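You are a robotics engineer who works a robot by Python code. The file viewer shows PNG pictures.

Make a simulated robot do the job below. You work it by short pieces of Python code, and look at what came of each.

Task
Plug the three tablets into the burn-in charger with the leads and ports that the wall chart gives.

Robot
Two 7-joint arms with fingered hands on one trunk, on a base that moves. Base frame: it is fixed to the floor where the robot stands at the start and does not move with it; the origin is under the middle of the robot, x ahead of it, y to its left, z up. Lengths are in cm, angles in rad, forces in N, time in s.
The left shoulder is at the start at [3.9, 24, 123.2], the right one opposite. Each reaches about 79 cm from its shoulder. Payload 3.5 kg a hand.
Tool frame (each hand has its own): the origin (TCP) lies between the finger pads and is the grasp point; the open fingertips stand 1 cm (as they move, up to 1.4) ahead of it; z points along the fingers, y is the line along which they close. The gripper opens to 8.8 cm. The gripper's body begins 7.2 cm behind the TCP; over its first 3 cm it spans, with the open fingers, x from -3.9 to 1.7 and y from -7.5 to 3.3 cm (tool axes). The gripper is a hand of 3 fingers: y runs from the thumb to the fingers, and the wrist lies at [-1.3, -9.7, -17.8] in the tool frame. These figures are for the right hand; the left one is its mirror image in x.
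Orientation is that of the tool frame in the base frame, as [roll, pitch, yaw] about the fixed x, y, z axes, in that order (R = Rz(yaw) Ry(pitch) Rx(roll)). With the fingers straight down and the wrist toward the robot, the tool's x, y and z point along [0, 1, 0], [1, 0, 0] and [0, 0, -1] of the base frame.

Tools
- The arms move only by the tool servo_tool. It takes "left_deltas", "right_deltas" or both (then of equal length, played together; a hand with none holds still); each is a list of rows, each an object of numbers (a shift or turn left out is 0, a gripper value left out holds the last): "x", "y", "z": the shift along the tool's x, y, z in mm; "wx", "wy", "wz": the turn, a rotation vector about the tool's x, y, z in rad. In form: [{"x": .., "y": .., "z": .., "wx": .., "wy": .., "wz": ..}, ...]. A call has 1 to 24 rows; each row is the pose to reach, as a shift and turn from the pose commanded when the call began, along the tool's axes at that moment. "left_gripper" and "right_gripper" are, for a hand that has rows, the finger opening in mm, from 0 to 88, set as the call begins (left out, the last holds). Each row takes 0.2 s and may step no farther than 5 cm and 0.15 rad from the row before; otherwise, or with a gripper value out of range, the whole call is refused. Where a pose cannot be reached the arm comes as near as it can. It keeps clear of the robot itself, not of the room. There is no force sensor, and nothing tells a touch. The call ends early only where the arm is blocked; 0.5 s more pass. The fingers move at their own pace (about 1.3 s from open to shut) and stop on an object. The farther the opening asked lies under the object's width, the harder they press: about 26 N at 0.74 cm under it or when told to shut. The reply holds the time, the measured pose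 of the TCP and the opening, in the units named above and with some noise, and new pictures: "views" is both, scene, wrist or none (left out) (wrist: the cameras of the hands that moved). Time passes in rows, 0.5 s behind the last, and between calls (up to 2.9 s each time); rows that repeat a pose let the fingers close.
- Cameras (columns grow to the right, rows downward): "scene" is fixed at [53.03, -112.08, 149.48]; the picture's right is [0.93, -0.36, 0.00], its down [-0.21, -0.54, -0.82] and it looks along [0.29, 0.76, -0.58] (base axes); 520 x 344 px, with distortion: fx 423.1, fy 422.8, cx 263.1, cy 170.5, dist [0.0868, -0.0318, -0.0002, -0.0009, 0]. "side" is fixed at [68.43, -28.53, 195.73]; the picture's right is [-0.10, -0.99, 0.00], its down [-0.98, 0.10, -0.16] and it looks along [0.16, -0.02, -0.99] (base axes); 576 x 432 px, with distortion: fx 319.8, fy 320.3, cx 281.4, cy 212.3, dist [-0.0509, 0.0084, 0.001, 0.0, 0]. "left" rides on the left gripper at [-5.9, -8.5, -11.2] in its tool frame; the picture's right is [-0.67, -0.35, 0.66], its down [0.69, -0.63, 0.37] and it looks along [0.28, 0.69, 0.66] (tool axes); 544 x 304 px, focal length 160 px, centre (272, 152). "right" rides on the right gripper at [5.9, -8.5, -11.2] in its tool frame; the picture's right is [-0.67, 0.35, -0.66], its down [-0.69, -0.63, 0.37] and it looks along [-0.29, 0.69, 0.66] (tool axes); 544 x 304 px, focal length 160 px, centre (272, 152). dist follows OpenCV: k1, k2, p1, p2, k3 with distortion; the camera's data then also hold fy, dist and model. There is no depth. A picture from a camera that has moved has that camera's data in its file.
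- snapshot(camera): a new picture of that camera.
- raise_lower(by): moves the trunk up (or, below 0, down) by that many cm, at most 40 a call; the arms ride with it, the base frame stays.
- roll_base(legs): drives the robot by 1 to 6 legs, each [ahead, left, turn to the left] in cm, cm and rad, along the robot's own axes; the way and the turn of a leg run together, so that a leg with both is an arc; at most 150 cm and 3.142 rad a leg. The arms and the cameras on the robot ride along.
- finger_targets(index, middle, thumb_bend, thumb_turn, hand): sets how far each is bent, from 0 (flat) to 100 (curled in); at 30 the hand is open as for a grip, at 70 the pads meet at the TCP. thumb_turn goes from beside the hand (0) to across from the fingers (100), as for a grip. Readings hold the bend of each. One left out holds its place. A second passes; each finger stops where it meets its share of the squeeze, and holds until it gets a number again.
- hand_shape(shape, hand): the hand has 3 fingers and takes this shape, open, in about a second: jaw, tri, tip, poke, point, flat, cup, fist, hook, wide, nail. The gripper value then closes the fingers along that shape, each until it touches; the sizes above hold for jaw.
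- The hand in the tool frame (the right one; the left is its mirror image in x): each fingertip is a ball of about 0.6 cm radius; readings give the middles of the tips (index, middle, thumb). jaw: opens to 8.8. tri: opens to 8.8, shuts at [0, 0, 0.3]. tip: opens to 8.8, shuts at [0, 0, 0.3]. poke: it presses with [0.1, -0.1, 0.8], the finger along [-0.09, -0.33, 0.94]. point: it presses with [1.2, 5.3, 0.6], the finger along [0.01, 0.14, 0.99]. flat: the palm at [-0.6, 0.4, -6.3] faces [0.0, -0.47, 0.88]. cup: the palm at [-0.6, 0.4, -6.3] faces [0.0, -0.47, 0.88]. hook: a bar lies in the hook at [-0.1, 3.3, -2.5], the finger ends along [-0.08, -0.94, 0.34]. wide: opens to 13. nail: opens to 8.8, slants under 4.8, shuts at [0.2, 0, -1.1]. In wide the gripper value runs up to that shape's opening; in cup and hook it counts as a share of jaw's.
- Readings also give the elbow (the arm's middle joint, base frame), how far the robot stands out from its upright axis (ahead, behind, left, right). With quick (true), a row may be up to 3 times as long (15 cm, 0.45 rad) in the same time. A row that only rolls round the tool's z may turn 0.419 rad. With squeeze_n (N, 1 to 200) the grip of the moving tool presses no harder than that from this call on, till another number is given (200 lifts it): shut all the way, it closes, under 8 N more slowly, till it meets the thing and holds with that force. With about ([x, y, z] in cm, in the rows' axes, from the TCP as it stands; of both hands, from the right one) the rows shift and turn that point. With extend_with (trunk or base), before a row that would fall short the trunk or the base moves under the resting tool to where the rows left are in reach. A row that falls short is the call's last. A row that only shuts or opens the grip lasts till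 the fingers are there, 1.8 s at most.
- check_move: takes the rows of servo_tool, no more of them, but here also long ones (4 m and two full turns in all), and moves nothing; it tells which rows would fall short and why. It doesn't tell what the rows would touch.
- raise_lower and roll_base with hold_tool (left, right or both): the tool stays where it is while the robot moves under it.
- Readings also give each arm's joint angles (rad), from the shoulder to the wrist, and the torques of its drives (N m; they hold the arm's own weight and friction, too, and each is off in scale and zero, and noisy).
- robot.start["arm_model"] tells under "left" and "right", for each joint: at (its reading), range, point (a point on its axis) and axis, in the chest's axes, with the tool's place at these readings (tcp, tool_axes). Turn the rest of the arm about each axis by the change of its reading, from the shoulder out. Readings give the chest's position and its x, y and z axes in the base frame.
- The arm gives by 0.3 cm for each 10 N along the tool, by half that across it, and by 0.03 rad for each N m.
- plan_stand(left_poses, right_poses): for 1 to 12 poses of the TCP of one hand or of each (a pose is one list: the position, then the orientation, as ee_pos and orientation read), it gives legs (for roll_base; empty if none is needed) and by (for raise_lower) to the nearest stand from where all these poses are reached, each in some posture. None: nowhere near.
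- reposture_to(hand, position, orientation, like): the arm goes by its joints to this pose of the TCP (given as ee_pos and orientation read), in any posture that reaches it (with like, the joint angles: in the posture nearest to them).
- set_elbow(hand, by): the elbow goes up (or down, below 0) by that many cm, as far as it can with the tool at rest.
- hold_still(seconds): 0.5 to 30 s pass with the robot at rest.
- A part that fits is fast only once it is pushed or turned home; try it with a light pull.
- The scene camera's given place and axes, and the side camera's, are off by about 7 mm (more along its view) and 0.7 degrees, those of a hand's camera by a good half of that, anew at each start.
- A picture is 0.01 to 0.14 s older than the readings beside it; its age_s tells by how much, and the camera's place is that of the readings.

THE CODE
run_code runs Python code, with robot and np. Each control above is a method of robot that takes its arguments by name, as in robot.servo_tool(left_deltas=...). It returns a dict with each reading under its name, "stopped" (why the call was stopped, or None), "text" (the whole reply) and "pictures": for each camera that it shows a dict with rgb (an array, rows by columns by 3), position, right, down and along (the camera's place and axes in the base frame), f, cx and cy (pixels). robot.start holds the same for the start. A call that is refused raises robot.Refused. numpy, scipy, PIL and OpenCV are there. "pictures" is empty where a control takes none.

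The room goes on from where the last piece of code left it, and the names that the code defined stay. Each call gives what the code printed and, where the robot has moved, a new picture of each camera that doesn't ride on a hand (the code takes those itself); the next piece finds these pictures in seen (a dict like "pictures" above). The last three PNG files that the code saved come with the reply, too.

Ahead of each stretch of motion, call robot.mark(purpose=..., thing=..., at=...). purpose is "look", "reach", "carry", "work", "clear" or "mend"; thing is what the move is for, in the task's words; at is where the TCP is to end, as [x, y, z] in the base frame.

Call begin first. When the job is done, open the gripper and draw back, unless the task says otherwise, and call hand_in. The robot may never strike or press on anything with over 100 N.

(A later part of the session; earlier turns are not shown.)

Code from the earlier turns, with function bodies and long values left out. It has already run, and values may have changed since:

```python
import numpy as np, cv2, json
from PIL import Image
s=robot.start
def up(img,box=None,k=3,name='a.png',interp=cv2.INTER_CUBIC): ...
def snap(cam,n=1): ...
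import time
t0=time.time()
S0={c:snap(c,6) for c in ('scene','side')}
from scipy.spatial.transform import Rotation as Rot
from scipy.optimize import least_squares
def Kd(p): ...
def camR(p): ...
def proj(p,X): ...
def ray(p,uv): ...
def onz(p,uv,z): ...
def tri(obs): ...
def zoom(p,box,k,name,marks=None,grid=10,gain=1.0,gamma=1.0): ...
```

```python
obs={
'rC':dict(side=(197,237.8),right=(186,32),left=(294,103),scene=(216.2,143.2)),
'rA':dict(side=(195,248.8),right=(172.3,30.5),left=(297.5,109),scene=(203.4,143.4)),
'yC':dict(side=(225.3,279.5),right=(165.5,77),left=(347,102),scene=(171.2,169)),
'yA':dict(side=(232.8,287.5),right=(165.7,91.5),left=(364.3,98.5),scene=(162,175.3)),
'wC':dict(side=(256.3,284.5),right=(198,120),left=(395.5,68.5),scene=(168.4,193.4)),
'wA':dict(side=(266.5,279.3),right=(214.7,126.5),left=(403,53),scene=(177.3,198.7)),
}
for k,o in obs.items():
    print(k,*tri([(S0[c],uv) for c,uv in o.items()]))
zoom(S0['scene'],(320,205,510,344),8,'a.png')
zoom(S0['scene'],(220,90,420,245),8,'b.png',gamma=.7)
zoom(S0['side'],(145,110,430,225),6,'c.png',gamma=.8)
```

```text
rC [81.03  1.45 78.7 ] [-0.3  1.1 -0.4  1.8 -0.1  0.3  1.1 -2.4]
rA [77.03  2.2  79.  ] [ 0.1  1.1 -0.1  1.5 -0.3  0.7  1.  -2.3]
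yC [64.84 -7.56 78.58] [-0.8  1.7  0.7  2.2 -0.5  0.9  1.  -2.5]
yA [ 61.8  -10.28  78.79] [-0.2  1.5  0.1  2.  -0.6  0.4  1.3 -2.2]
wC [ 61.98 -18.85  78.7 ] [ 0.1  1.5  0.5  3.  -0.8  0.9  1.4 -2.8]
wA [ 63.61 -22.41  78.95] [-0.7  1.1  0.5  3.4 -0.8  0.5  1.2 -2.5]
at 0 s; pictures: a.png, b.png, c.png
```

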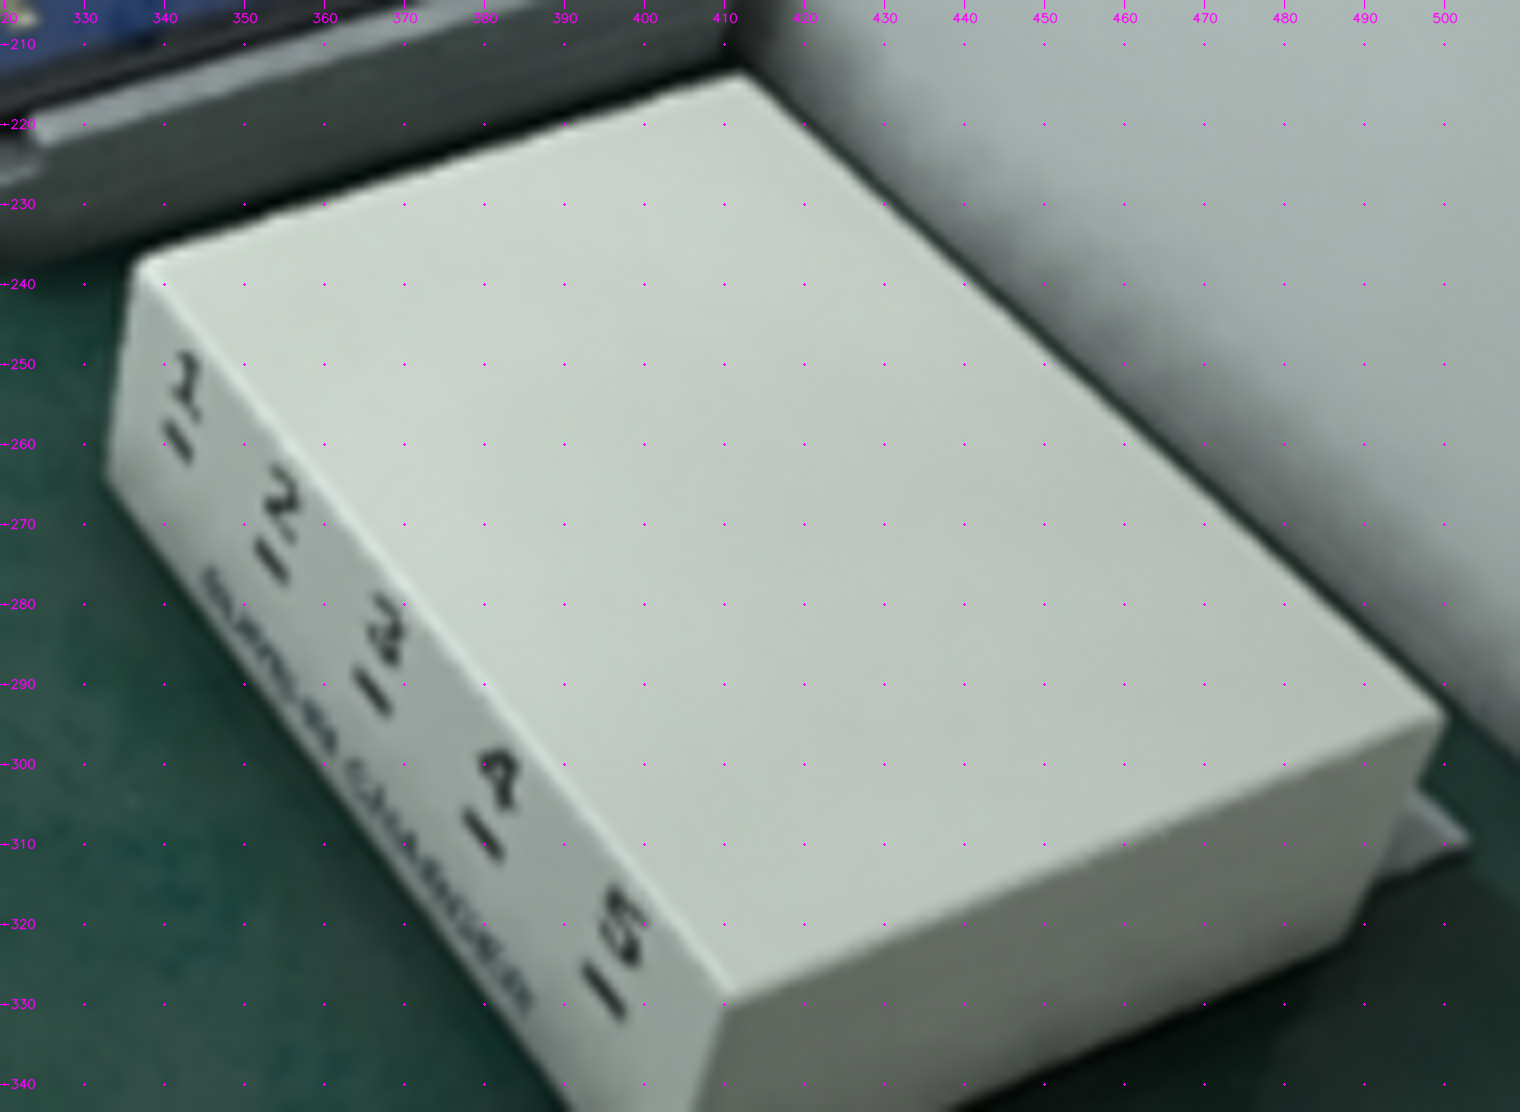

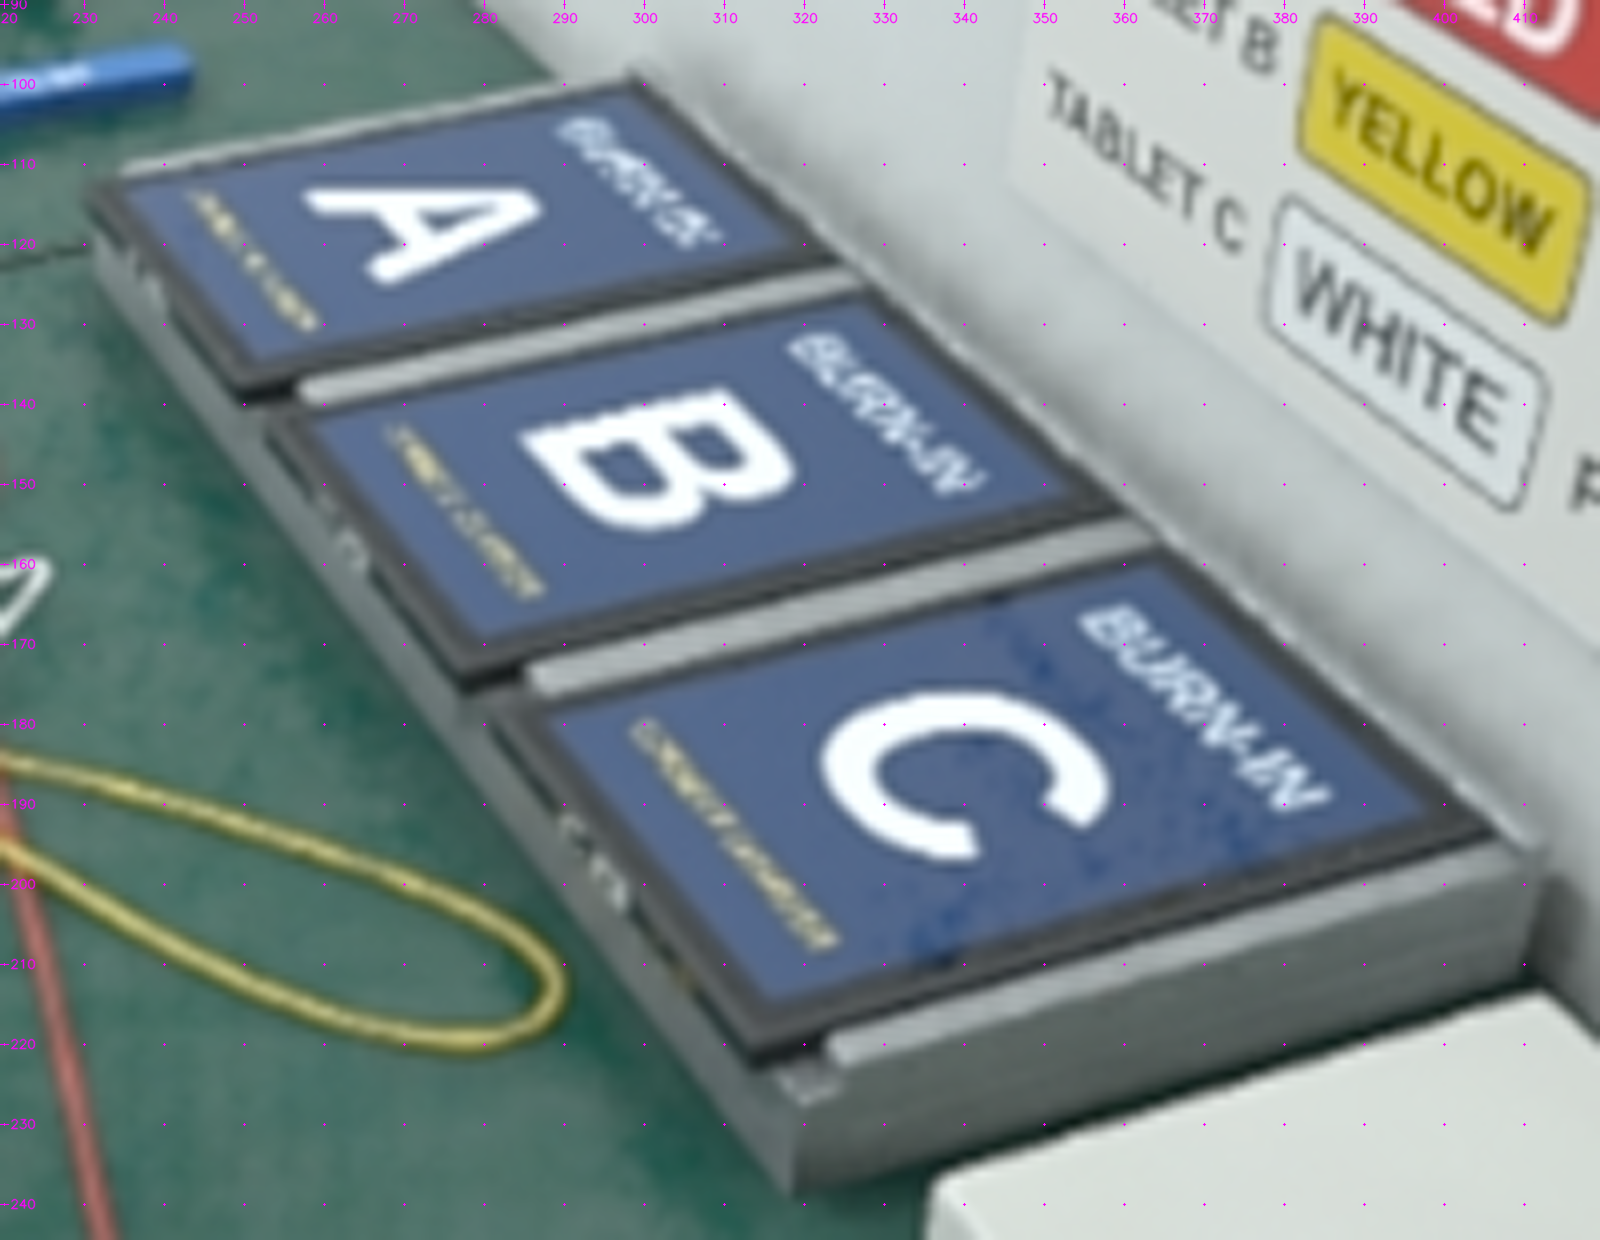

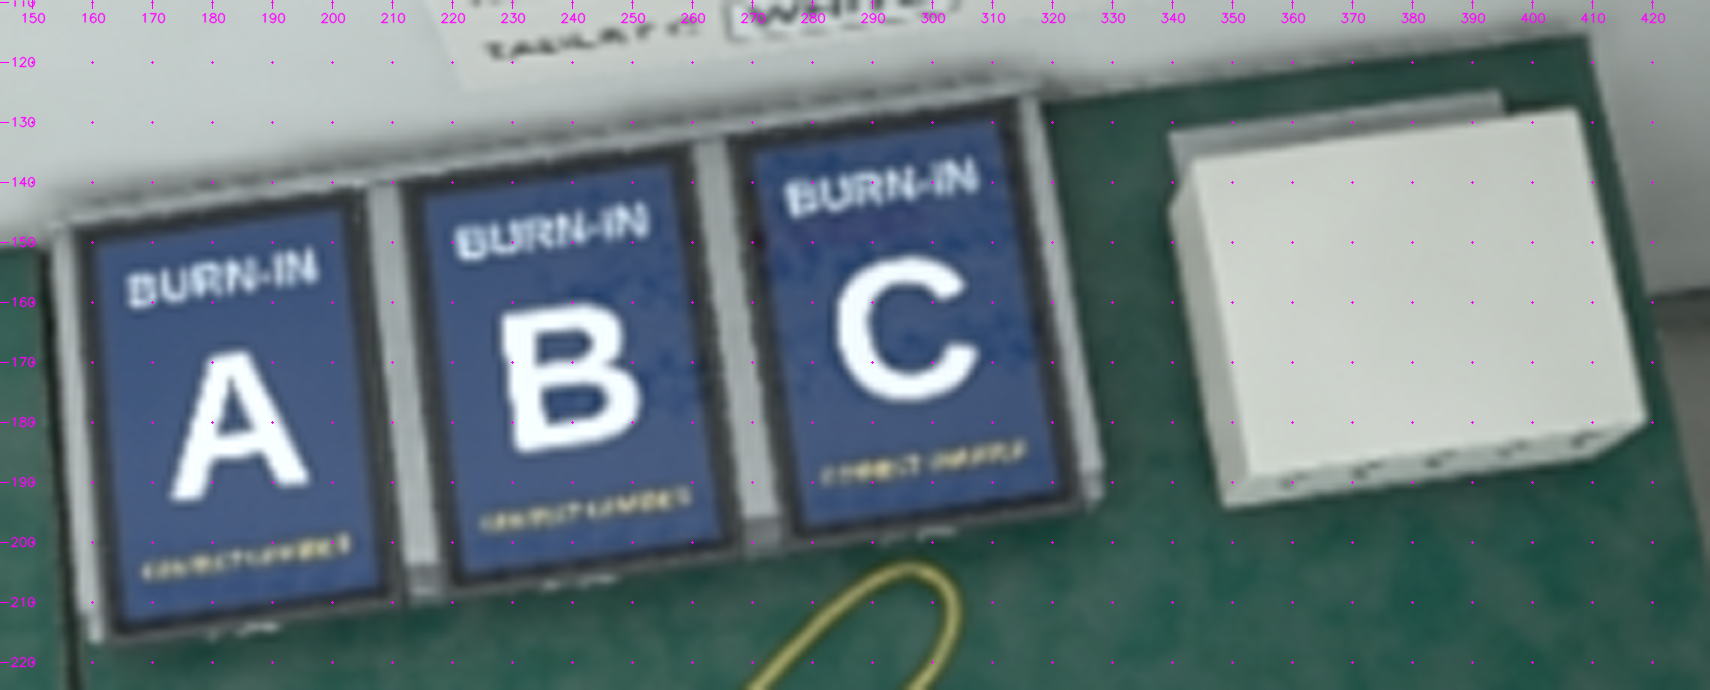

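```python
obs.update({
'A_FL':dict(side=(165.2,213.5),scene=(235,113),left=(258,105)),
'A_FR':dict(side=(207.5,208.5),scene=(251.5,134.5),right=(229.7,32.3),left=(285,71.5)),
'A_BL':dict(side=(160,150),scene=(297.5,101)),
'A_BR':dict(side=(201,144.3),scene=(319,120),left=(263,60)),
'B_FL':dict(side=(222,206),scene=(258.5,142),right=(241.5,46.3),left=(295.3,59)),
'B_FR':dict(side=(265,200.5),scene=(280.3,169.5),right=(273.3,84.7)),
'B_BL':dict(side=(215,142.3),scene=(326,126.3),right=(267,35.5),left=(271.3,49.7)),
'B_BR':dict(side=(256,136.5),scene=(354,151.3),right=(289.5,66.7)),
'C_FL':dict(side=(278,198.5),scene=(287,179),right=(283.7,95.5)),
'C_FR':dict(side=(320.7,192.7),scene=(316,215)),
'C_BL':dict(side=(269.7,135),scene=(363,159.7),right=(297,75)),
'C_BR':dict(side=(310.5,129.3),scene=(398.7,192)),
'ch_FL':dict(side=(353.5,189),scene=(336.5,237)),
'ch_FR':dict(side=(419,179.3),scene=(411,329.5)),
'ch_BL':dict(side=(343,136),scene=(412.3,213.5)),
'ch_BR':dict(side=(407.3,127.5),scene=(500,293.5)),
'ch_bFL':dict(side=(348.7,194.3),scene=(332.7,264.5)),
'pA':dict(side=(187.5,214),scene=(238.5,126),left=(274,91.5),right=(204.7,12.3)),
'pB':dict(side=(243.7,206.3),scene=(263.3,158.3),left=(314.7,42),right=(255,69.5)),
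'pC':dict(side=(300.7,198.3),scene=(295.7,200.3),right=(294.2,115)),
'tab_gap':dict(side=(164.3,311.7),scene=(127.7,140),left=(304,188.3)),
'tab_FR':dict(side=(443.5,271.5),right=(351,273.5)),
})
def adj(p,d):
    q=dict(p); R=camR(p)@Rot.from_rotvec(d[3:6]).as_matrix().T
    q['position']=p['position']+d[:3]; q['right'],q['down'],q['along']=R; return q
cams=['scene','side','left','right']
names=list(obs)
X0=np.array([tri([(S0[c],uv) for c,uv in obs[k].items()])[0] for k in names])
def res(v):
    C={c:adj(S0[c],v[6*i:6*i+6]) for i,c in enumerate(cams)}
    X=v[24:].reshape(-1,3); r=[]
    for k,x in zip(names,X):
        for c,uv in obs[k].items(): r.append((proj(C[c],x)[0]-uv)/0.5)
    for i,c in enumerate(cams):
        sp,sr=(0.6,0.008) if i<2 else (0.25,0.005)
        r.append(v[6*i:6*i+3]/sp); r.append(v[6*i+3:6*i+6]/sr)
    # level: screens at one height, charger top at one height
    zs=np.array([X[names.index(k),2] for k in names if k[0] in 'ABC']); r.append((zs-zs.mean())/0.1)
    zs=np.array([X[names.index(k),2] for k in ('ch_FL','ch_FR','ch_BL','ch_BR')]); r.append((zs-zs.mean())/0.1)
    zs=np.array([X[names.index(k),2] for k in ('ch_bFL','tab_gap','tab_FR')]); r.append((zs-zs.mean())/0.2)
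    return np.concatenate(r)
r=least_squares(res,np.r_[np.zeros(24),X0.ravel()],loss='soft_l1')
print(r.x[:24].reshape(4,6).round(4))
C0={c:adj(S0[c],r.x[6*i:6*i+6]) for i,c in enumerate(cams)}
P={k:x for k,x in zip(names,r.x[24:].reshape(-1,3))}
for k in names: print(k,P[k].round(2),[ (proj(C0[c],P[k])[0]-uv).round(1).tolist() for c,uv in obs[k].items()])
```

```text
[[-0.0239  0.47    0.589   0.0006 -0.0096  0.0014]
 [ 0.1474 -0.1924 -0.112   0.0042  0.0044  0.0012]
 [ 0.2569  0.1999 -0.1277  0.0014 -0.0021 -0.0014]
 [-0.3327 -0.2872  0.0617 -0.0014 -0.0021  0.0031]]
rC [80.99  1.52 79.06] [[-0.0, -0.1], [-0.1, -0.0], [-0.0, -0.2], [-0.0, 0.1]]
rA [77.    2.26 79.32] [[0.4, 0.0], [0.2, -0.4], [-0.1, 0.3], [-0.1, 0.3]]
yC [64.89 -7.46 78.82] [[-0.5, 0.4], [0.8, -0.0], [0.1, 0.3], [-0.0, 0.0]]
yA [ 61.86 -10.14  78.98] [[-0.0, 0.3], [-0.0, -0.4], [0.1, -0.1], [0.2, 0.4]]
wC [ 62.05 -18.63  78.93] [[0.1, 0.3], [0.1, 0.4], [-0.1, 0.1], [0.1, -0.3]]
wA [ 63.68 -22.16  79.19] [[-0.8, -0.1], [-0.1, 0.9], [-0.3, -0.3], [-0.1, 0.0]]
A_FL [90.48 11.16 83.56] [[0.2, -0.5], [-0.2, -0.2], [0.4, 0.4]]
A_FR [90.96 -4.17 83.59] [[0.2, -1.2], [-0.0, -0.4], [-1.1, 0.2], [0.6, 0.1]]
A_BL [114.26  12.23  83.54] [[0.0, 0.2], [0.2, -0.1]]
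A_BR [114.87  -3.06  83.51] [[-0.2, -0.0], [-0.1, -0.0], [-0.1, -0.7]]
B_FL [91.3 -9.3 83.6] [[-0.0, -1.1], [-0.2, -0.0], [-0.3, 0.4], [0.1, 0.1]]
B_FR [ 91.79 -24.72  83.52] [[-0.2, -1.3], [-0.7, -0.1], [0.3, 0.4]]
B_BL [114.85  -8.35  83.56] [[-0.0, 0.5], [0.4, 1.0], [-0.4, -0.2], [-0.8, -0.4]]
B_BR [115.69 -23.73  83.49] [[0.1, 0.0], [-0.1, 0.1], [0.7, -1.1]]
C_FL [ 91.84 -29.54  83.58] [[0.2, -0.8], [-0.2, -0.1], [-1.0, 0.3]]
C_FR [ 92.49 -45.07  83.52] [[0.4, -1.1], [-0.4, -0.1]]
C_BL [115.67 -28.71  83.55] [[-0.2, 0.2], [0.1, 0.4], [0.2, -0.4]]
C_BR [116.4  -44.24  83.5 ] [[0.4, 0.0], [-0.0, -0.5]]
ch_FL [ 91.63 -56.04  86.55] [[-0.1, -0.0], [-0.0, 0.1]]
ch_FR [ 92.56 -79.72  86.54] [[-0.1, 0.6], [0.2, -0.1]]
ch_BL [111.49 -55.14  86.53] [[0.2, -0.2], [-0.1, -0.1]]
ch_BR [112.37 -78.92  86.55] [[-0.1, 0.1], [0.1, -0.0]]
ch_bFL [ 91.67 -56.01  78.01] [[-0.3, -0.2], [-0.1, 0.3]]
pA [89.33  3.46 82.77] [[-0.0, 0.3], [0.3, -0.0], [0.4, 0.2], [0.2, -0.2]]
pB [ 90.05 -16.98  82.82] [[0.2, 0.2], [0.3, -0.2], [0.1, 0.0], [-0.2, -0.0]]
pC [ 90.87 -37.53  82.7 ] [[-0.1, 0.3], [0.2, -0.1], [0.0, 0.1]]
tab_gap [55.19 15.35 77.71] [[0.2, 1.6], [0.1, 0.1], [-0.5, -0.2]]
tab_FR [ 59.51 -87.08  77.81] [[-0.1, -0.1], [0.1, 0.1]]
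at 0 s; pictures: none, as the robot has not moved
```

```python
th=np.radians(2.2); D=np.array([np.cos(th),np.sin(th),0]); L=np.array([-np.sin(th),np.cos(th),0]); UP=np.array([0,0,1.])
def onplane(p,uv,P0,n):
    v=ray(p,uv); t=((P0-p['position'])@n)/(v@n); return p['position']+t*v
for i,(a,b) in enumerate([((340.3,257.3),(343.5,262.3)),((351.7,272),(355.3,277.3)),((364,288.2),(368.2,293.7)),((377.8,305.8),(382.3,311.7)),((392.7,325.3),(397.7,331.8))]):
    A=onplane(C0['scene'],a,P['ch_FL'],D);B=onplane(C0['scene'],b,P['ch_FL'],D)
    P['port%d'%(i+1)]=(A+B)/2
    print(i+1,((A+B)/2).round(2),(A-B).round(2))
# plug body ends
o2={'rC_f':dict(side=(198.8,238),right=(186.7,33.5),left=(295.5,101.5)),'rC_b':dict(side=(205.5,238.6),right=(192.3,41.7),left=(301,97)),
'rA_f':dict(side=(197.3,249),right=(174,33),left=(299.7,107.8)),'rA_b':dict(side=(204.5,249.7),right=(180.3,42),left=(305.8,103.3)),
'yC_f':dict(side=(226.3,278),right=(169,78.5),left=(347.3,99.8)),'yC_b':dict(side=(231,273),right=(181.5,82.3),left=(348.5,91.5)),
'yA_f':dict(side=(235,285.3),right=(170.3,93),left=(364.7,95)),'yA_b':dict(side=(239.5,280),right=(183.5,96.3),left=(365.3,86)),
'wC_f':dict(side=(255.3,282.7),right=(199,117.5),left=(391.7,69.3)),'wC_b':dict(side=(251.8,276.3),right=(202.3,109),left=(379.3,70.3)),
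'wA_f':dict(side=(265.3,277),right=(216.3,123),left=(398.3,53.7)),'wA_b':dict(side=(261.7,270.7),right=(219,115.5),left=(385.3,55.3))}
for k,o in o2.items():
    P[k],e=tri([(C0[c],uv) for c,uv in o.items()]); print(k,P[k],e)
for k in ('rC','rA','yC','yA','wC','wA'):
    v=P[k]-P[k+'_b']; print(k,v.round(2),np.linalg.norm(v).round(2),np.degrees(np.arctan2(v[1],v[0])).round(1), np.linalg.norm(P[k+'_f']-P[k+'_b']).round(2))
print(onz(C0['side'],(240,353),20),onz(C0['side'],(240,353),30),onz(C0['side'],(240,375),40))
import inspect
print([m for m in dir(robot) if not m.startswith('_')])
```

```text
1 [ 91.74 -58.99  82.6 ] [-0.05  1.31  0.22]
2 [ 91.91 -63.38  82.63] [-0.05  1.34  0.16]
3 [ 92.08 -67.77  82.63] [-0.05  1.41  0.02]
4 [ 92.25 -72.21  82.69] [-0.05  1.38  0.02]
5 [ 92.42 -76.64  82.64] [-0.05  1.39  0.01]
rC_f [80.72  0.94 79.17] [-0.3  0.3  0.3  0.1 -0.1  0.1]
rC_b [80.32 -1.38 79.  ] [-0.5  0.2  0.3  0.1  0.1  0.1]
rA_f [76.8   1.55 79.23] [ 0.2  0.2  0.1  0.  -0.3  0.2]
rA_b [76.35 -0.84 79.03] [-0.3  0.1  0.   0.1 -0.  -0.1]
yC_f [65.35 -7.94 78.75] [-0.3  0.5  0.6 -0.2  0.2  0.5]
yC_b [66.99 -9.79 78.9 ] [-0.3  0.3  0.6 -0.1  0.2  0.4]
yA_f [ 62.53 -10.84  78.86] [-0.4  0.3  0.5 -0.1  0.2  0.4]
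yA_b [ 64.3  -12.68  78.98] [-0.2  0.1  0.4 -0.2  0.3  0.3]
wC_f [ 62.75 -18.29  78.91] [-0.   0.2 -0.1  0.4 -0.4 -0.2]
wC_b [ 65.13 -17.22  79.  ] [-0.1  0.2 -0.2  0.6 -0.5 -0.4]
wA_f [ 64.54 -21.77  79.33] [-0.9 -0.1 -0.5  1.1 -0.6 -0.8]
wA_b [ 66.95 -20.76  79.34] [-0.7 -0.3 -0.6  0.8 -0.4 -0.7]
rC [0.67 2.9  0.06] 2.98 76.9 2.36
rA [0.65 3.1  0.29] 3.19 78.1 2.44
yC [-2.1   2.33 -0.08] 3.13 132.0 2.48
yA [-2.44  2.54  0.  ] 3.52 133.8 2.56
wC [-3.08 -1.41 -0.07] 3.38 -155.4 2.61
wA [-3.27 -1.4  -0.15] 3.56 -156.9 2.61
[24.63481946 -1.73318303 20.        ] [27.13698836 -3.26999743 30.        ] [19.91422343 -3.95374808 40.        ]
['Refused', 'start']
at 0 s; pictures: none, as the robot has not moved
```

```python
def rpy(R): return Rot.from_matrix(R).as_euler('xyz')
def Rof(o): return Rot.from_euler('xyz',o).as_matrix()
def unit(v): v=np.array(v,float); return v/np.linalg.norm(v)
def R_grip(hand,a,down,phi):
    # a: plug axis, down: direction across the plug's width in which the fingers point
    a=unit(a); down=unit(down-(down@a)*a)
    z=np.cos(phi)*down+np.sin(phi)*a
    x=np.cos(phi)*a-np.sin(phi)*down
    if hand=='left': x=-x
    return np.stack([x,np.cross(z,x),z],1)
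def R_pick(hand,a,phi): return R_grip(hand,[a[0],a[1],0],-UP,phi)
def R_ins(hand,phi): return R_grip(hand,D,L if hand=='right' else -L,phi)
phi=np.radians(18)
ax={k:unit((P[k]-P[k+'_b'])*[1,1,0]) for k in ('rC','rA','yC','yA','wC','wA')}
ctr={k:(P[k+'_f']+P[k+'_b'])/2 for k in ax}
def pose(p,R): return [float(x) for x in np.r_[p,rpy(R)]]
job={'rC':('right','pA'),'yC':('right','pB'),'wC':('left','pC'),'wA':('left','port1'),'yA':('right','port3'),'rA':('right','port4')}
PO={}
for k,(h,s_) in job.items():
    PO[k]=(pose(ctr[k],R_pick(h,ax[k],phi)),pose(P[s_]-1.3*D,R_ins(h,phi)))
    print(k,h,np.round(PO[k],2).tolist(), R_ins(h,phi)[:,1].round(2))
    for sel in ([0],[1],[0,1]):
        try:
            r=robot.plan_stand(**{h+'_poses':[PO[k][i] for i in sel]})
            print('   ',sel,r['text'])
        except Exception as e: print(e)
```

```text
rC right [[80.52, -0.22, 79.09, 3.14, -0.31, 1.34], [88.03, 3.41, 82.77, -1.57, 0.0, -0.28]] [ 0.  0. -1.]
    [0] legs: [[15.0, 7.5, 0.0]]
by: -20.0
    [1] legs: [[22.5, 0.0, 0.0]]
by: -30.0
    [0, 1] legs: [[22.5, 0.0, 0.0]]
by: -30.0
yC right [[66.17, -8.86, 78.82, -3.14, -0.31, 2.3], [88.75, -17.03, 82.82, -1.57, 0.0, -0.28]] [ 0.  0. -1.]
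    [0] legs: [[7.5, 0.0, 0.0]]
by: -20.0
    [1] legs: [[22.5, 0.0, 0.0]]
by: -30.0
    [0, 1] legs: [[22.5, 0.0, 0.0]]
by: -30.0
wC left [[63.94, -17.76, 78.96, 3.14, 0.31, 0.43], [89.57, -37.58, 82.7, -1.57, -0.0, -2.79]] [ 0.  0. -1.]
    [0] legs: [[15.0, -7.5, 0.0]]
by: -20.0
    [1] legs: [[30.0, -15.0, 0.0]]
by: -30.0
    [0, 1] legs: [[30.0, -15.0, 0.0]]
by: -30.0
wA left [[65.74, -21.26, 79.34, 3.14, 0.31, 0.4], [90.44, -59.04, 82.6, -1.57, -0.0, -2.79]] [ 0.  0. -1.]
    [0] legs: [[15.0, -15.0, 0.0]]
by: -20.0
    [1] legs: [[37.5, -30.0, 0.0]]
by: -30.0
    [0, 1] legs: [[30.0, -37.5, 0.0]]
by: -30.0
yA right [[63.42, -11.76, 78.92, 3.14, -0.31, 2.33], [90.78, -67.82, 82.63, -1.57, 0.0, -0.28]] [ 0.  0. -1.]
    [0] legs: []
by: -30.0
    [1] legs: [[30.0, -37.5, 0.0]]
by: -30.0
    [0, 1] legs: [[30.0, -37.5, 0.0]]
by: -30.0
rA right [[76.57, 0.36, 79.13, 3.14, -0.31, 1.36], [90.95, -72.26, 82.69, -1.57, 0.0, -0.28]] [ 0.  0. -1.]
    [0] legs: [[7.5, 0.0, 0.0]]
by: -30.0
    [1] legs: [[37.5, -30.0, 0.0]]
by: -30.0
    [0, 1] legs: [[30.0, -37.5, 0.0], [0.0, 0.0, 0.524]]
by: -30.0
at 0 s; pictures: scene, side
```

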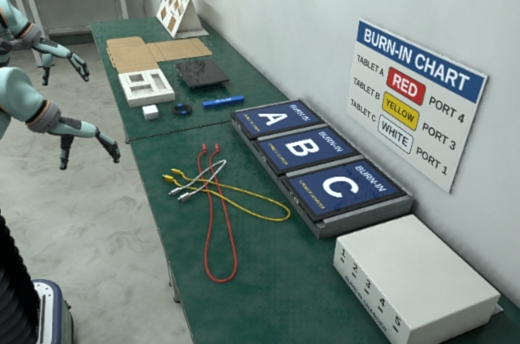

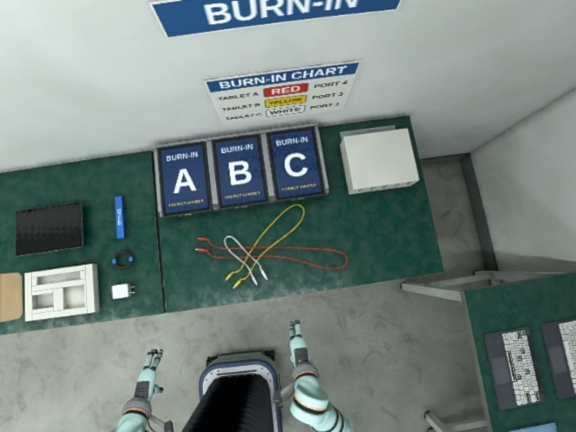

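```python
AM=robot.start['arm_model']
def rotm(a,t):
    K=np.array([[0,-a[2],a[1]],[a[2],0,-a[0]],[-a[1],a[0],0]]); return np.eye(3)+np.sin(t)*K+(1-np.cos(t))*K@K
AMn={h:dict(at=np.array(m['at']),rg=np.array(m['range']),pt=np.array(m['point']),ax=np.array([unit(a) for a in m['axis']]),tcp=np.array(m['tcp']),R=Rot.from_matrix(np.array(m['tool_axes']).T).as_matrix()) for h,m in AM.items()}
def fk(h,q,chest):
    m=AMn[h]; R=chest[1].copy(); t=chest[0].copy(); pts=[];axs=[]
    for i in range(7):
        p=R@m['pt'][i]+t; a=R@m['ax'][i]; pts.append(p); axs.append(a)
        Q=rotm(a,q[i]-m['at'][i]); R=Q@R; t=Q@(t-p)+p
    return R@m['tcp']+t,R@m['R'],np.array(pts),np.array(axs)
def chest_of(r): return (np.array(r['chest position'],float),Rot.from_matrix(np.array(r['chest axes']).T).as_matrix())
def ik(h,p,R,q0,chest,it=60,marg=0.05):
    m=AMn[h]; q=np.array(q0,float); lo=m['rg'][:,0]+marg; hi=m['rg'][:,1]-marg
    for _ in range(it):
        tp,tR,pts,axs=fk(h,q,chest)
        e=np.r_[(p-tp)/20,Rot.from_matrix(R@tR.T).as_rotvec()]
        if np.linalg.norm(e)<1e-3: break
        J=np.r_[np.cross(axs,tp-pts).T/20,axs.T]
        free=np.ones(7,bool)
        for _2 in range(3):
            Jf=J*free; dq=Jf.T@np.linalg.solve(Jf@Jf.T+2e-3*np.eye(6),e)
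            bad=((q<=lo+1e-6)&(dq<0))|((q>=hi-1e-6)&(dq>0))
            if not bad.any(): break
            free&=~bad
        s_=min(1,0.3/max(1e-9,np.abs(dq).max())); q=np.clip(q+dq*s_,lo,hi)
    return q,np.linalg.norm(e[:3])*20,np.linalg.norm(e[3:]),pts
st=robot.start
for h in ('left','right'):
    p,R,pts,_=fk(h,st[h+'_joint angles'],chest_of(st)); print(p.round(2),rpy(R).round(3),pts[3].round(1),pts[5].round(1))
def mkchest(bx,by,hd,dz,pitch=0.06,fwd=0):
    Rz=Rof([0,0,hd]); return (np.array([bx,by,123.16+dz])+Rz@np.array([fwd,0,0]),Rz@Rof([0,pitch,0]))
def path(p0,R0,p1,R1,n):
    rv=Rot.from_matrix(R1@R0.T).as_rotvec()
    return [(p0+(p1-p0)*s_,Rot.from_rotvec(rv*s_).as_matrix()@R0) for s_ in np.linspace(0,1,n+1)[1:]]
def follow(h,q,poses,chest):
    worst=0
    for p,R in poses:
        q,e,er,pts=ik(h,p,R,q,chest); worst=max(worst,e+20*er)
    return q,worst,pts
def test(k,h,chest,phi=phi,sock=None,chest2=None):
    q=np.array(st[h+'_joint angles']); p,R,_,_=fk(h,q,chest)
    Rp=R_pick(h,ax[k],phi); q,w1,pts=follow(h,q,path(p,R,ctr[k],Rp,12),chest)
    print(k,h,'pick',round(w1,2),q.round(2),'elb',pts[3].round(0))
    c2=chest2 or chest
    p,R,_,_=fk(h,q,c2)
    q,w2,pts=follow(h,q,path(p,R,P[sock or job[k][1]]-1.3*D,R_ins(h,phi),15),c2)
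    print('        ins ',round(w2,2),q.round(2),'elb',pts[3].round(0))
ch=mkchest(32,5,0,-15)
for k in ('rC','yC'): test(k,'right',ch)
ch=mkchest(32,-40,0,-15)
for k in ('wC','wA'): test(k,'left',ch)
for k in ('yA','rA'): test(k,'right',mkchest(32,-10,0,-15),chest2=mkchest(34,-45,0,-15))
```

```text
[ 43.29   8.19 103.31] [ 3.14  -0.     1.571] [19.3 18.4 97.8] [ 33.6   9.5 121.1]
[ 46.56 -30.02 100.35] [-3.14e+00 -1.00e-03  1.57e+00] [ 15.8 -40.8 101.1] [ 36.9 -31.3 118.1]
rC right pick 0.0 [ 0.47  0.16 -0.47  1.94  0.63 -1.9   1.59] elb [ 51. -21.  82.]
        ins  0.0 [ 0.7  -0.28  0.44  1.44  1.22 -2.1   2.61] elb [54. -9. 85.]
yC right pick 0.0 [ 0.13  0.45 -0.15  2.26  1.55 -1.9   0.63] elb [ 41. -31.  81.]
        ins  0.0 [ 0.6   0.64 -0.13  1.27  2.04 -1.68  2.46] elb [ 54. -35.  89.]
wC left pick 0.0 [ 0.15  0.35  0.18  2.11  2.27 -2.61  0.53] elb [42. -5. 80.]
        ins  0.0 [ 0.63  0.    0.06  1.42  1.35 -1.76  2.72] elb [ 55. -18.  84.]
wA left pick 0.0 [ 0.23  0.31  0.09  2.08  2.18 -2.57  0.55] elb [44. -7. 80.]
        ins  0.0 [ 0.94 -0.35  0.05  0.89  0.86 -1.26  2.59] elb [ 57. -30.  91.]
yA right pick 0.0 [ 0.23  0.26 -0.51  2.28  1.24 -1.91  0.86] elb [ 44. -40.  80.]
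        ins  0.0 [ 0.59  0.58 -0.01  1.24  2.   -1.8   2.48] elb [ 56. -83.  88.]
rA right pick 0.0 [ 0.63 -0.1  -0.76  1.69  0.48 -1.97  1.9 ] elb [ 53. -27.  84.]
        ins  0.0 [ 0.73  0.28  0.63  1.13  1.78 -2.44  2.6 ] elb [ 60. -76.  88.]
at 0 s; pictures: none, as the robot has not moved
```

```python
print('bellows edge',onplane(C0['scene'],(0,215),np.zeros(3),np.array([0,1.,0])).round(1),onplane(C0['scene'],(20,250),np.zeros(3),np.array([0,1.,0])).round(1),onplane(C0['scene'],(38,300),np.zeros(3),np.array([0,1.,0])).round(1))
print('table2',onz(C0['side'],(463,291),78).round(1),onz(C0['side'],(490,430),78).round(1))
print('leg',onz(C0['side'],(402,285),0).round(1),onz(C0['side'],(428,415),0).round(1),onz(C0['scene'],(176,301),0).round(1))
print('base',onz(C0['side'],(206,357),15).round(1),onz(C0['side'],(274,350),15).round(1))
up(S0['side']['rgb'],(100,260,576,432),3.4,'a.png')
zoom(S0['scene'],(0,0,200,344),3.5,'b.png',gamma=.6,grid=20)
```

```text
bellows edge [18.3  0.  69.6] [19.2  0.  55.5] [18.2 -0.  33. ]
table2 [ 51.8 -93.   78. ] [  3.9 -94.6  78. ]
leg [ 48.3 -98.9   0. ] [ -26.3 -103.2    0. ] [61.4  9.8  0. ]
base [23.  17.5 15. ] [ 23.1 -19.4  15. ]
at 0 s; pictures: a.png, b.png
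```

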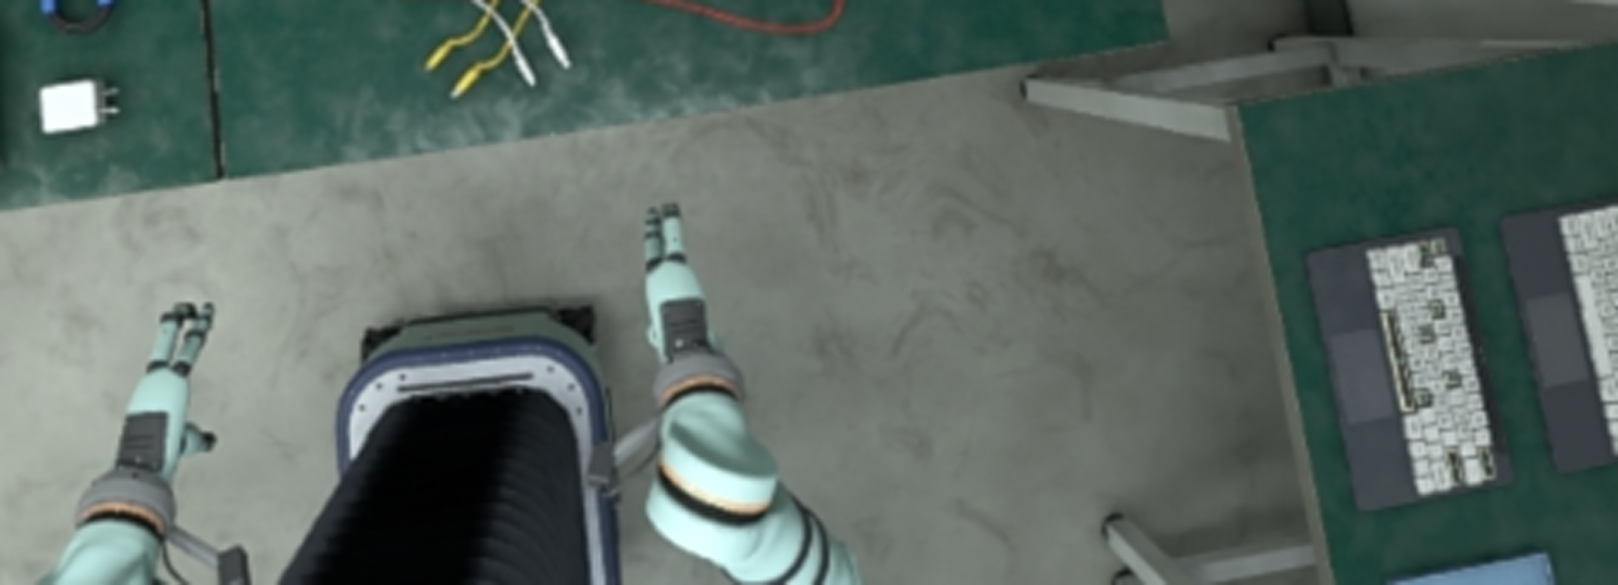

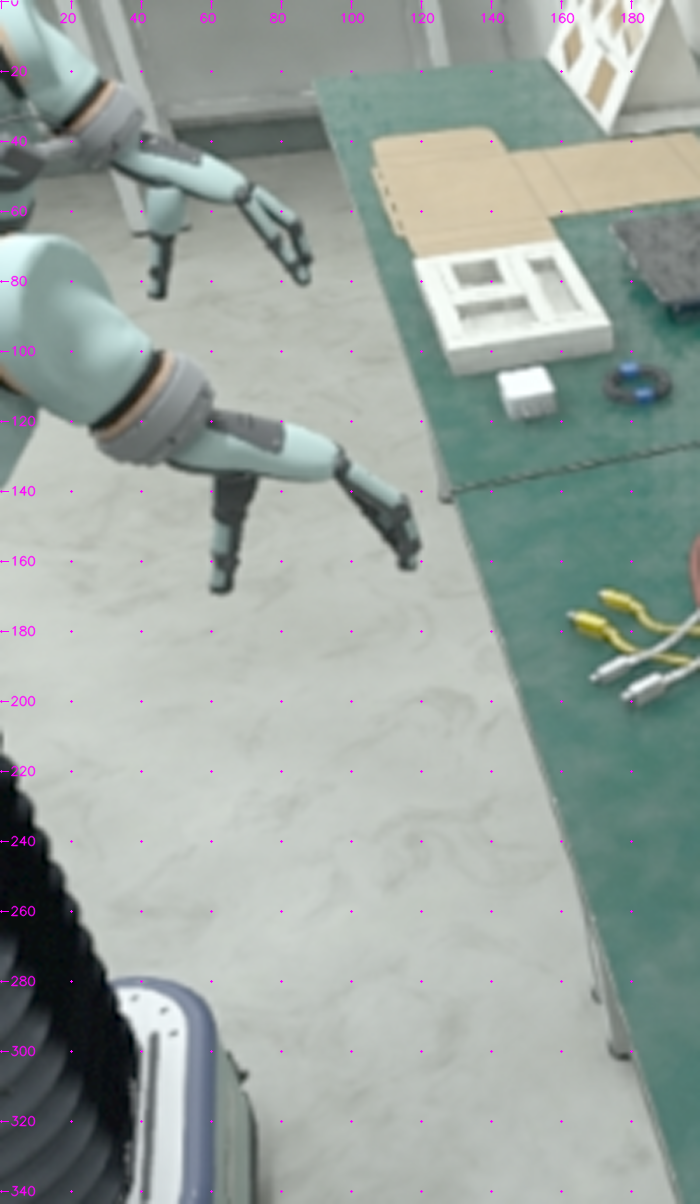

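```python
robot.mark(purpose='reach',thing='white lead, small plug',at=[63.9,-17.8,79.0])
r=robot.raise_lower(by=-12)
print(r['text']); last=r
```

```text
t: 2.0
left_ee_pos: [43.7, 8.21, 89.4]
left_orientation: [-3.101, 0.003, 1.569]
left_finger_gap: 8.76
left_shape: jaw
left_bend: [30.0, 30.0, 30.0, 97.0]
left_fingertips: [[-0.54, 4.89, 0.22], [0.91, 5.08, 0.29], [0.07, -5.01, 0.09]]
left_joint angles: [0.579, -0.199, -0.265, 2.253, 0.927, -2.864, 1.489]
left_joint torques: [7.01, -3.07, -0.45, 3.19, -0.03, 0.08, 0.09]
left_elbow: [19.38, 15.33, 83.82]
right_ee_pos: [46.59, -30.15, 88.34]
right_orientation: [-3.136, 0.003, 1.571]
right_finger_gap: 8.74
right_shape: jaw
right_bend: [30.0, 30.0, 30.0, 97.0]
right_fingertips: [[0.42, 4.96, 0.16], [-0.91, 4.97, 0.26], [-0.02, -5.08, 0.18]]
right_joint angles: [0.466, 1.223, -0.244, 2.258, 1.33, -1.655, 1.372]
right_joint torques: [8.49, 9.13, 6.44, 1.04, -0.25, 0.35, 0.1]
right_elbow: [16.74, -51.17, 100.26]
trunk travel left (down, up): [-18.7, 26.8]
robot x, y, heading: [-0.53, 0.14, 0.001]
stands out: [53.0, 23.0, 31.0, 58.8]
chest position: [2.93, -0.17, 110.92]
chest axes: [[0.9819, 0.0003, -0.1895], [0.0, 1.0, 0.0014], [0.1895, -0.0014, 0.9819]]
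at 2 s; pictures: scene, side
```

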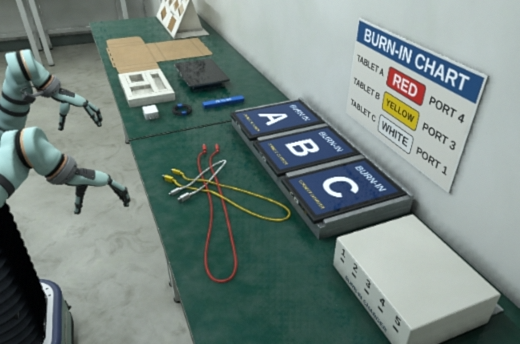

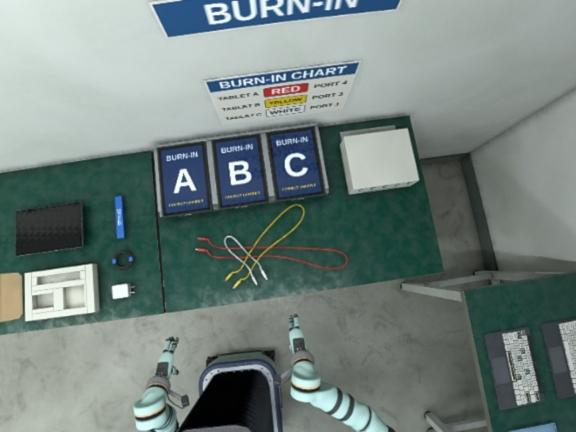

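```python
st=last
for bx,by in ((29,-42),(31,-42),(31,-45)):
    print(bx,by)
    ch=mkchest(bx,by,0,-12.2,0.19,3.46)
    for k in ('wC','wA'): test(k,'left',ch)
    for k in ('yA','rA'): test(k,'right',mkchest(bx,-5,0,-12.2,0.19,3.46),chest2=ch)
print('bellows edge',onplane(adj(seen['scene'],np.zeros(6)),(8,205),np.zeros(3),np.array([0,1.,0])).round(1))
```

```text
29 -42
wC left pick 0.0 [ 0.23  0.29  0.3   2.07  2.32 -2.75  0.51] elb [41. -9. 82.]
        ins  0.0 [ 0.73 -0.06  0.25  1.42  1.3  -1.85  2.62] elb [ 54. -22.  86.]
wA left pick 0.02 [ 0.3   0.26  0.21  2.05  2.21 -2.69  0.51] elb [ 43. -10.  82.]
        ins  0.0 [ 0.99 -0.35  0.16  0.96  0.82 -1.31  2.52] elb [ 57. -32.  91.]
yA right pick 0.0 [ 0.44  0.76 -0.65  2.32  1.21 -1.39  0.85] elb [ 47. -47.  89.]
        ins  0.0 [ 0.84  0.89 -0.54  1.03  2.39 -1.42  2.12] elb [ 56. -85.  97.]
rA right pick 0.0 [ 0.85  0.25 -0.94  1.84  0.71 -1.93  2.16] elb [ 58. -31.  88.]
        ins  0.01 [ 0.82  0.71 -0.03  0.86  2.13 -1.83  2.21] elb [ 57. -82.  94.]
31 -42
wC left pick 0.02 [ 0.17  0.28  0.31  2.14  2.36 -2.78  0.54] elb [41. -9. 81.]
        ins  0.0 [ 0.67 -0.08  0.24  1.52  1.31 -1.9   2.66] elb [ 55. -22.  85.]
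wA left pick 0.0 [ 0.25  0.24  0.22  2.12  2.27 -2.74  0.56] elb [ 43. -11.  81.]
        ins  0.0 [ 0.9  -0.35  0.06  1.09  0.84 -1.36  2.59] elb [ 57. -32.  90.]
yA right pick 0.0 [ 0.39  0.77 -0.67  2.38  1.17 -1.4   0.88] elb [ 48. -48.  88.]
        ins  0.0 [ 0.76  0.94 -0.52  1.16  2.38 -1.37  2.15] elb [ 56. -87.  97.]
rA right pick 0.0 [ 0.82  0.25 -0.96  1.9   0.71 -1.99  2.21] elb [ 59. -31.  87.]
        ins  0.0 [ 0.72  0.73 -0.03  1.01  2.16 -1.81  2.27] elb [ 57. -83.  93.]
31 -45
wC left pick 0.02 [ 0.16  0.34  0.37  2.09  2.42 -2.78  0.5 ] elb [ 41. -10.  82.]
        ins  0.0 [ 0.65  0.03  0.2   1.52  1.42 -1.89  2.68] elb [ 55. -22.  84.]
wA left pick 0.02 [ 0.24  0.29  0.29  2.08  2.36 -2.79  0.55] elb [ 43. -12.  82.]
        ins  0.0 [ 0.85 -0.35  0.12  1.19  0.87 -1.47  2.58] elb [ 56. -34.  89.]
yA right pick 0.0 [ 0.39  0.77 -0.67  2.38  1.17 -1.4   0.88] elb [ 48. -48.  88.]
        ins  0.0 [ 0.76  0.9  -0.51  1.24  2.29 -1.32  2.21] elb [ 57. -89.  96.]
rA right pick 0.0 [ 0.82  0.25 -0.96  1.9   0.71 -1.99  2.21] elb [ 59. -31.  87.]
        ins  0.0 [ 0.7   0.69 -0.02  1.11  2.09 -1.77  2.33] elb [ 56. -85.  92.]
bellows edge [20.3 -0.  71.7]
at 2 s; pictures: none, as the robot has not moved
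```

```python
r=robot.roll_base(legs=[[30.5,-46,0]])
print(r['text']); last=r
S1={c:snap(c,3) for c in ('left','right')}
up(S1['left']['rgb'],None,3,'a.png')
up(S1['right']['rgb'],None,3,'b.png')
```

```text
t: 5.1
left_ee_pos: [74.83, -38.5, 89.08]
left_orientation: [-3.096, 0.001, 1.574]
left_finger_gap: 8.76
left_shape: jaw
left_bend: [30.0, 30.0, 30.0, 97.0]
left_fingertips: [[-0.54, 4.89, 0.22], [0.91, 5.08, 0.29], [0.07, -5.01, 0.09]]
left_joint angles: [0.576, -0.194, -0.264, 2.255, 0.929, -2.861, 1.487]
left_joint torques: [7.33, -2.78, -0.42, 3.17, -0.09, 0.06, 0.09]
left_elbow: [50.85, -30.92, 83.75]
right_ee_pos: [77.79, -77.02, 88.03]
right_orientation: [-3.134, -0.002, 1.571]
right_finger_gap: 8.74
right_shape: jaw
right_bend: [30.0, 30.0, 30.0, 97.0]
right_fingertips: [[0.42, 4.96, 0.16], [-0.91, 4.97, 0.26], [-0.02, -5.08, 0.18]]
right_joint angles: [0.469, 1.222, -0.248, 2.26, 1.332, -1.66, 1.377]
right_joint torques: [8.53, 8.79, 6.44, 1.31, -0.18, 0.34, 0.1]
right_elbow: [48.08, -97.79, 100.44]
trunk travel left (down, up): [-18.8, 26.7]
robot x, y, heading: [31.18, -46.71, 0.003]
stands out: [53.1, 25.5, 30.7, 59.0]
chest position: [34.2, -47.19, 110.93]
chest axes: [[0.9815, 0.0025, -0.1916], [-0.0017, 1.0, 0.0039], [0.1916, -0.0035, 0.9815]]
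at 5 s; pictures: scene, side, a.png, b.png
```

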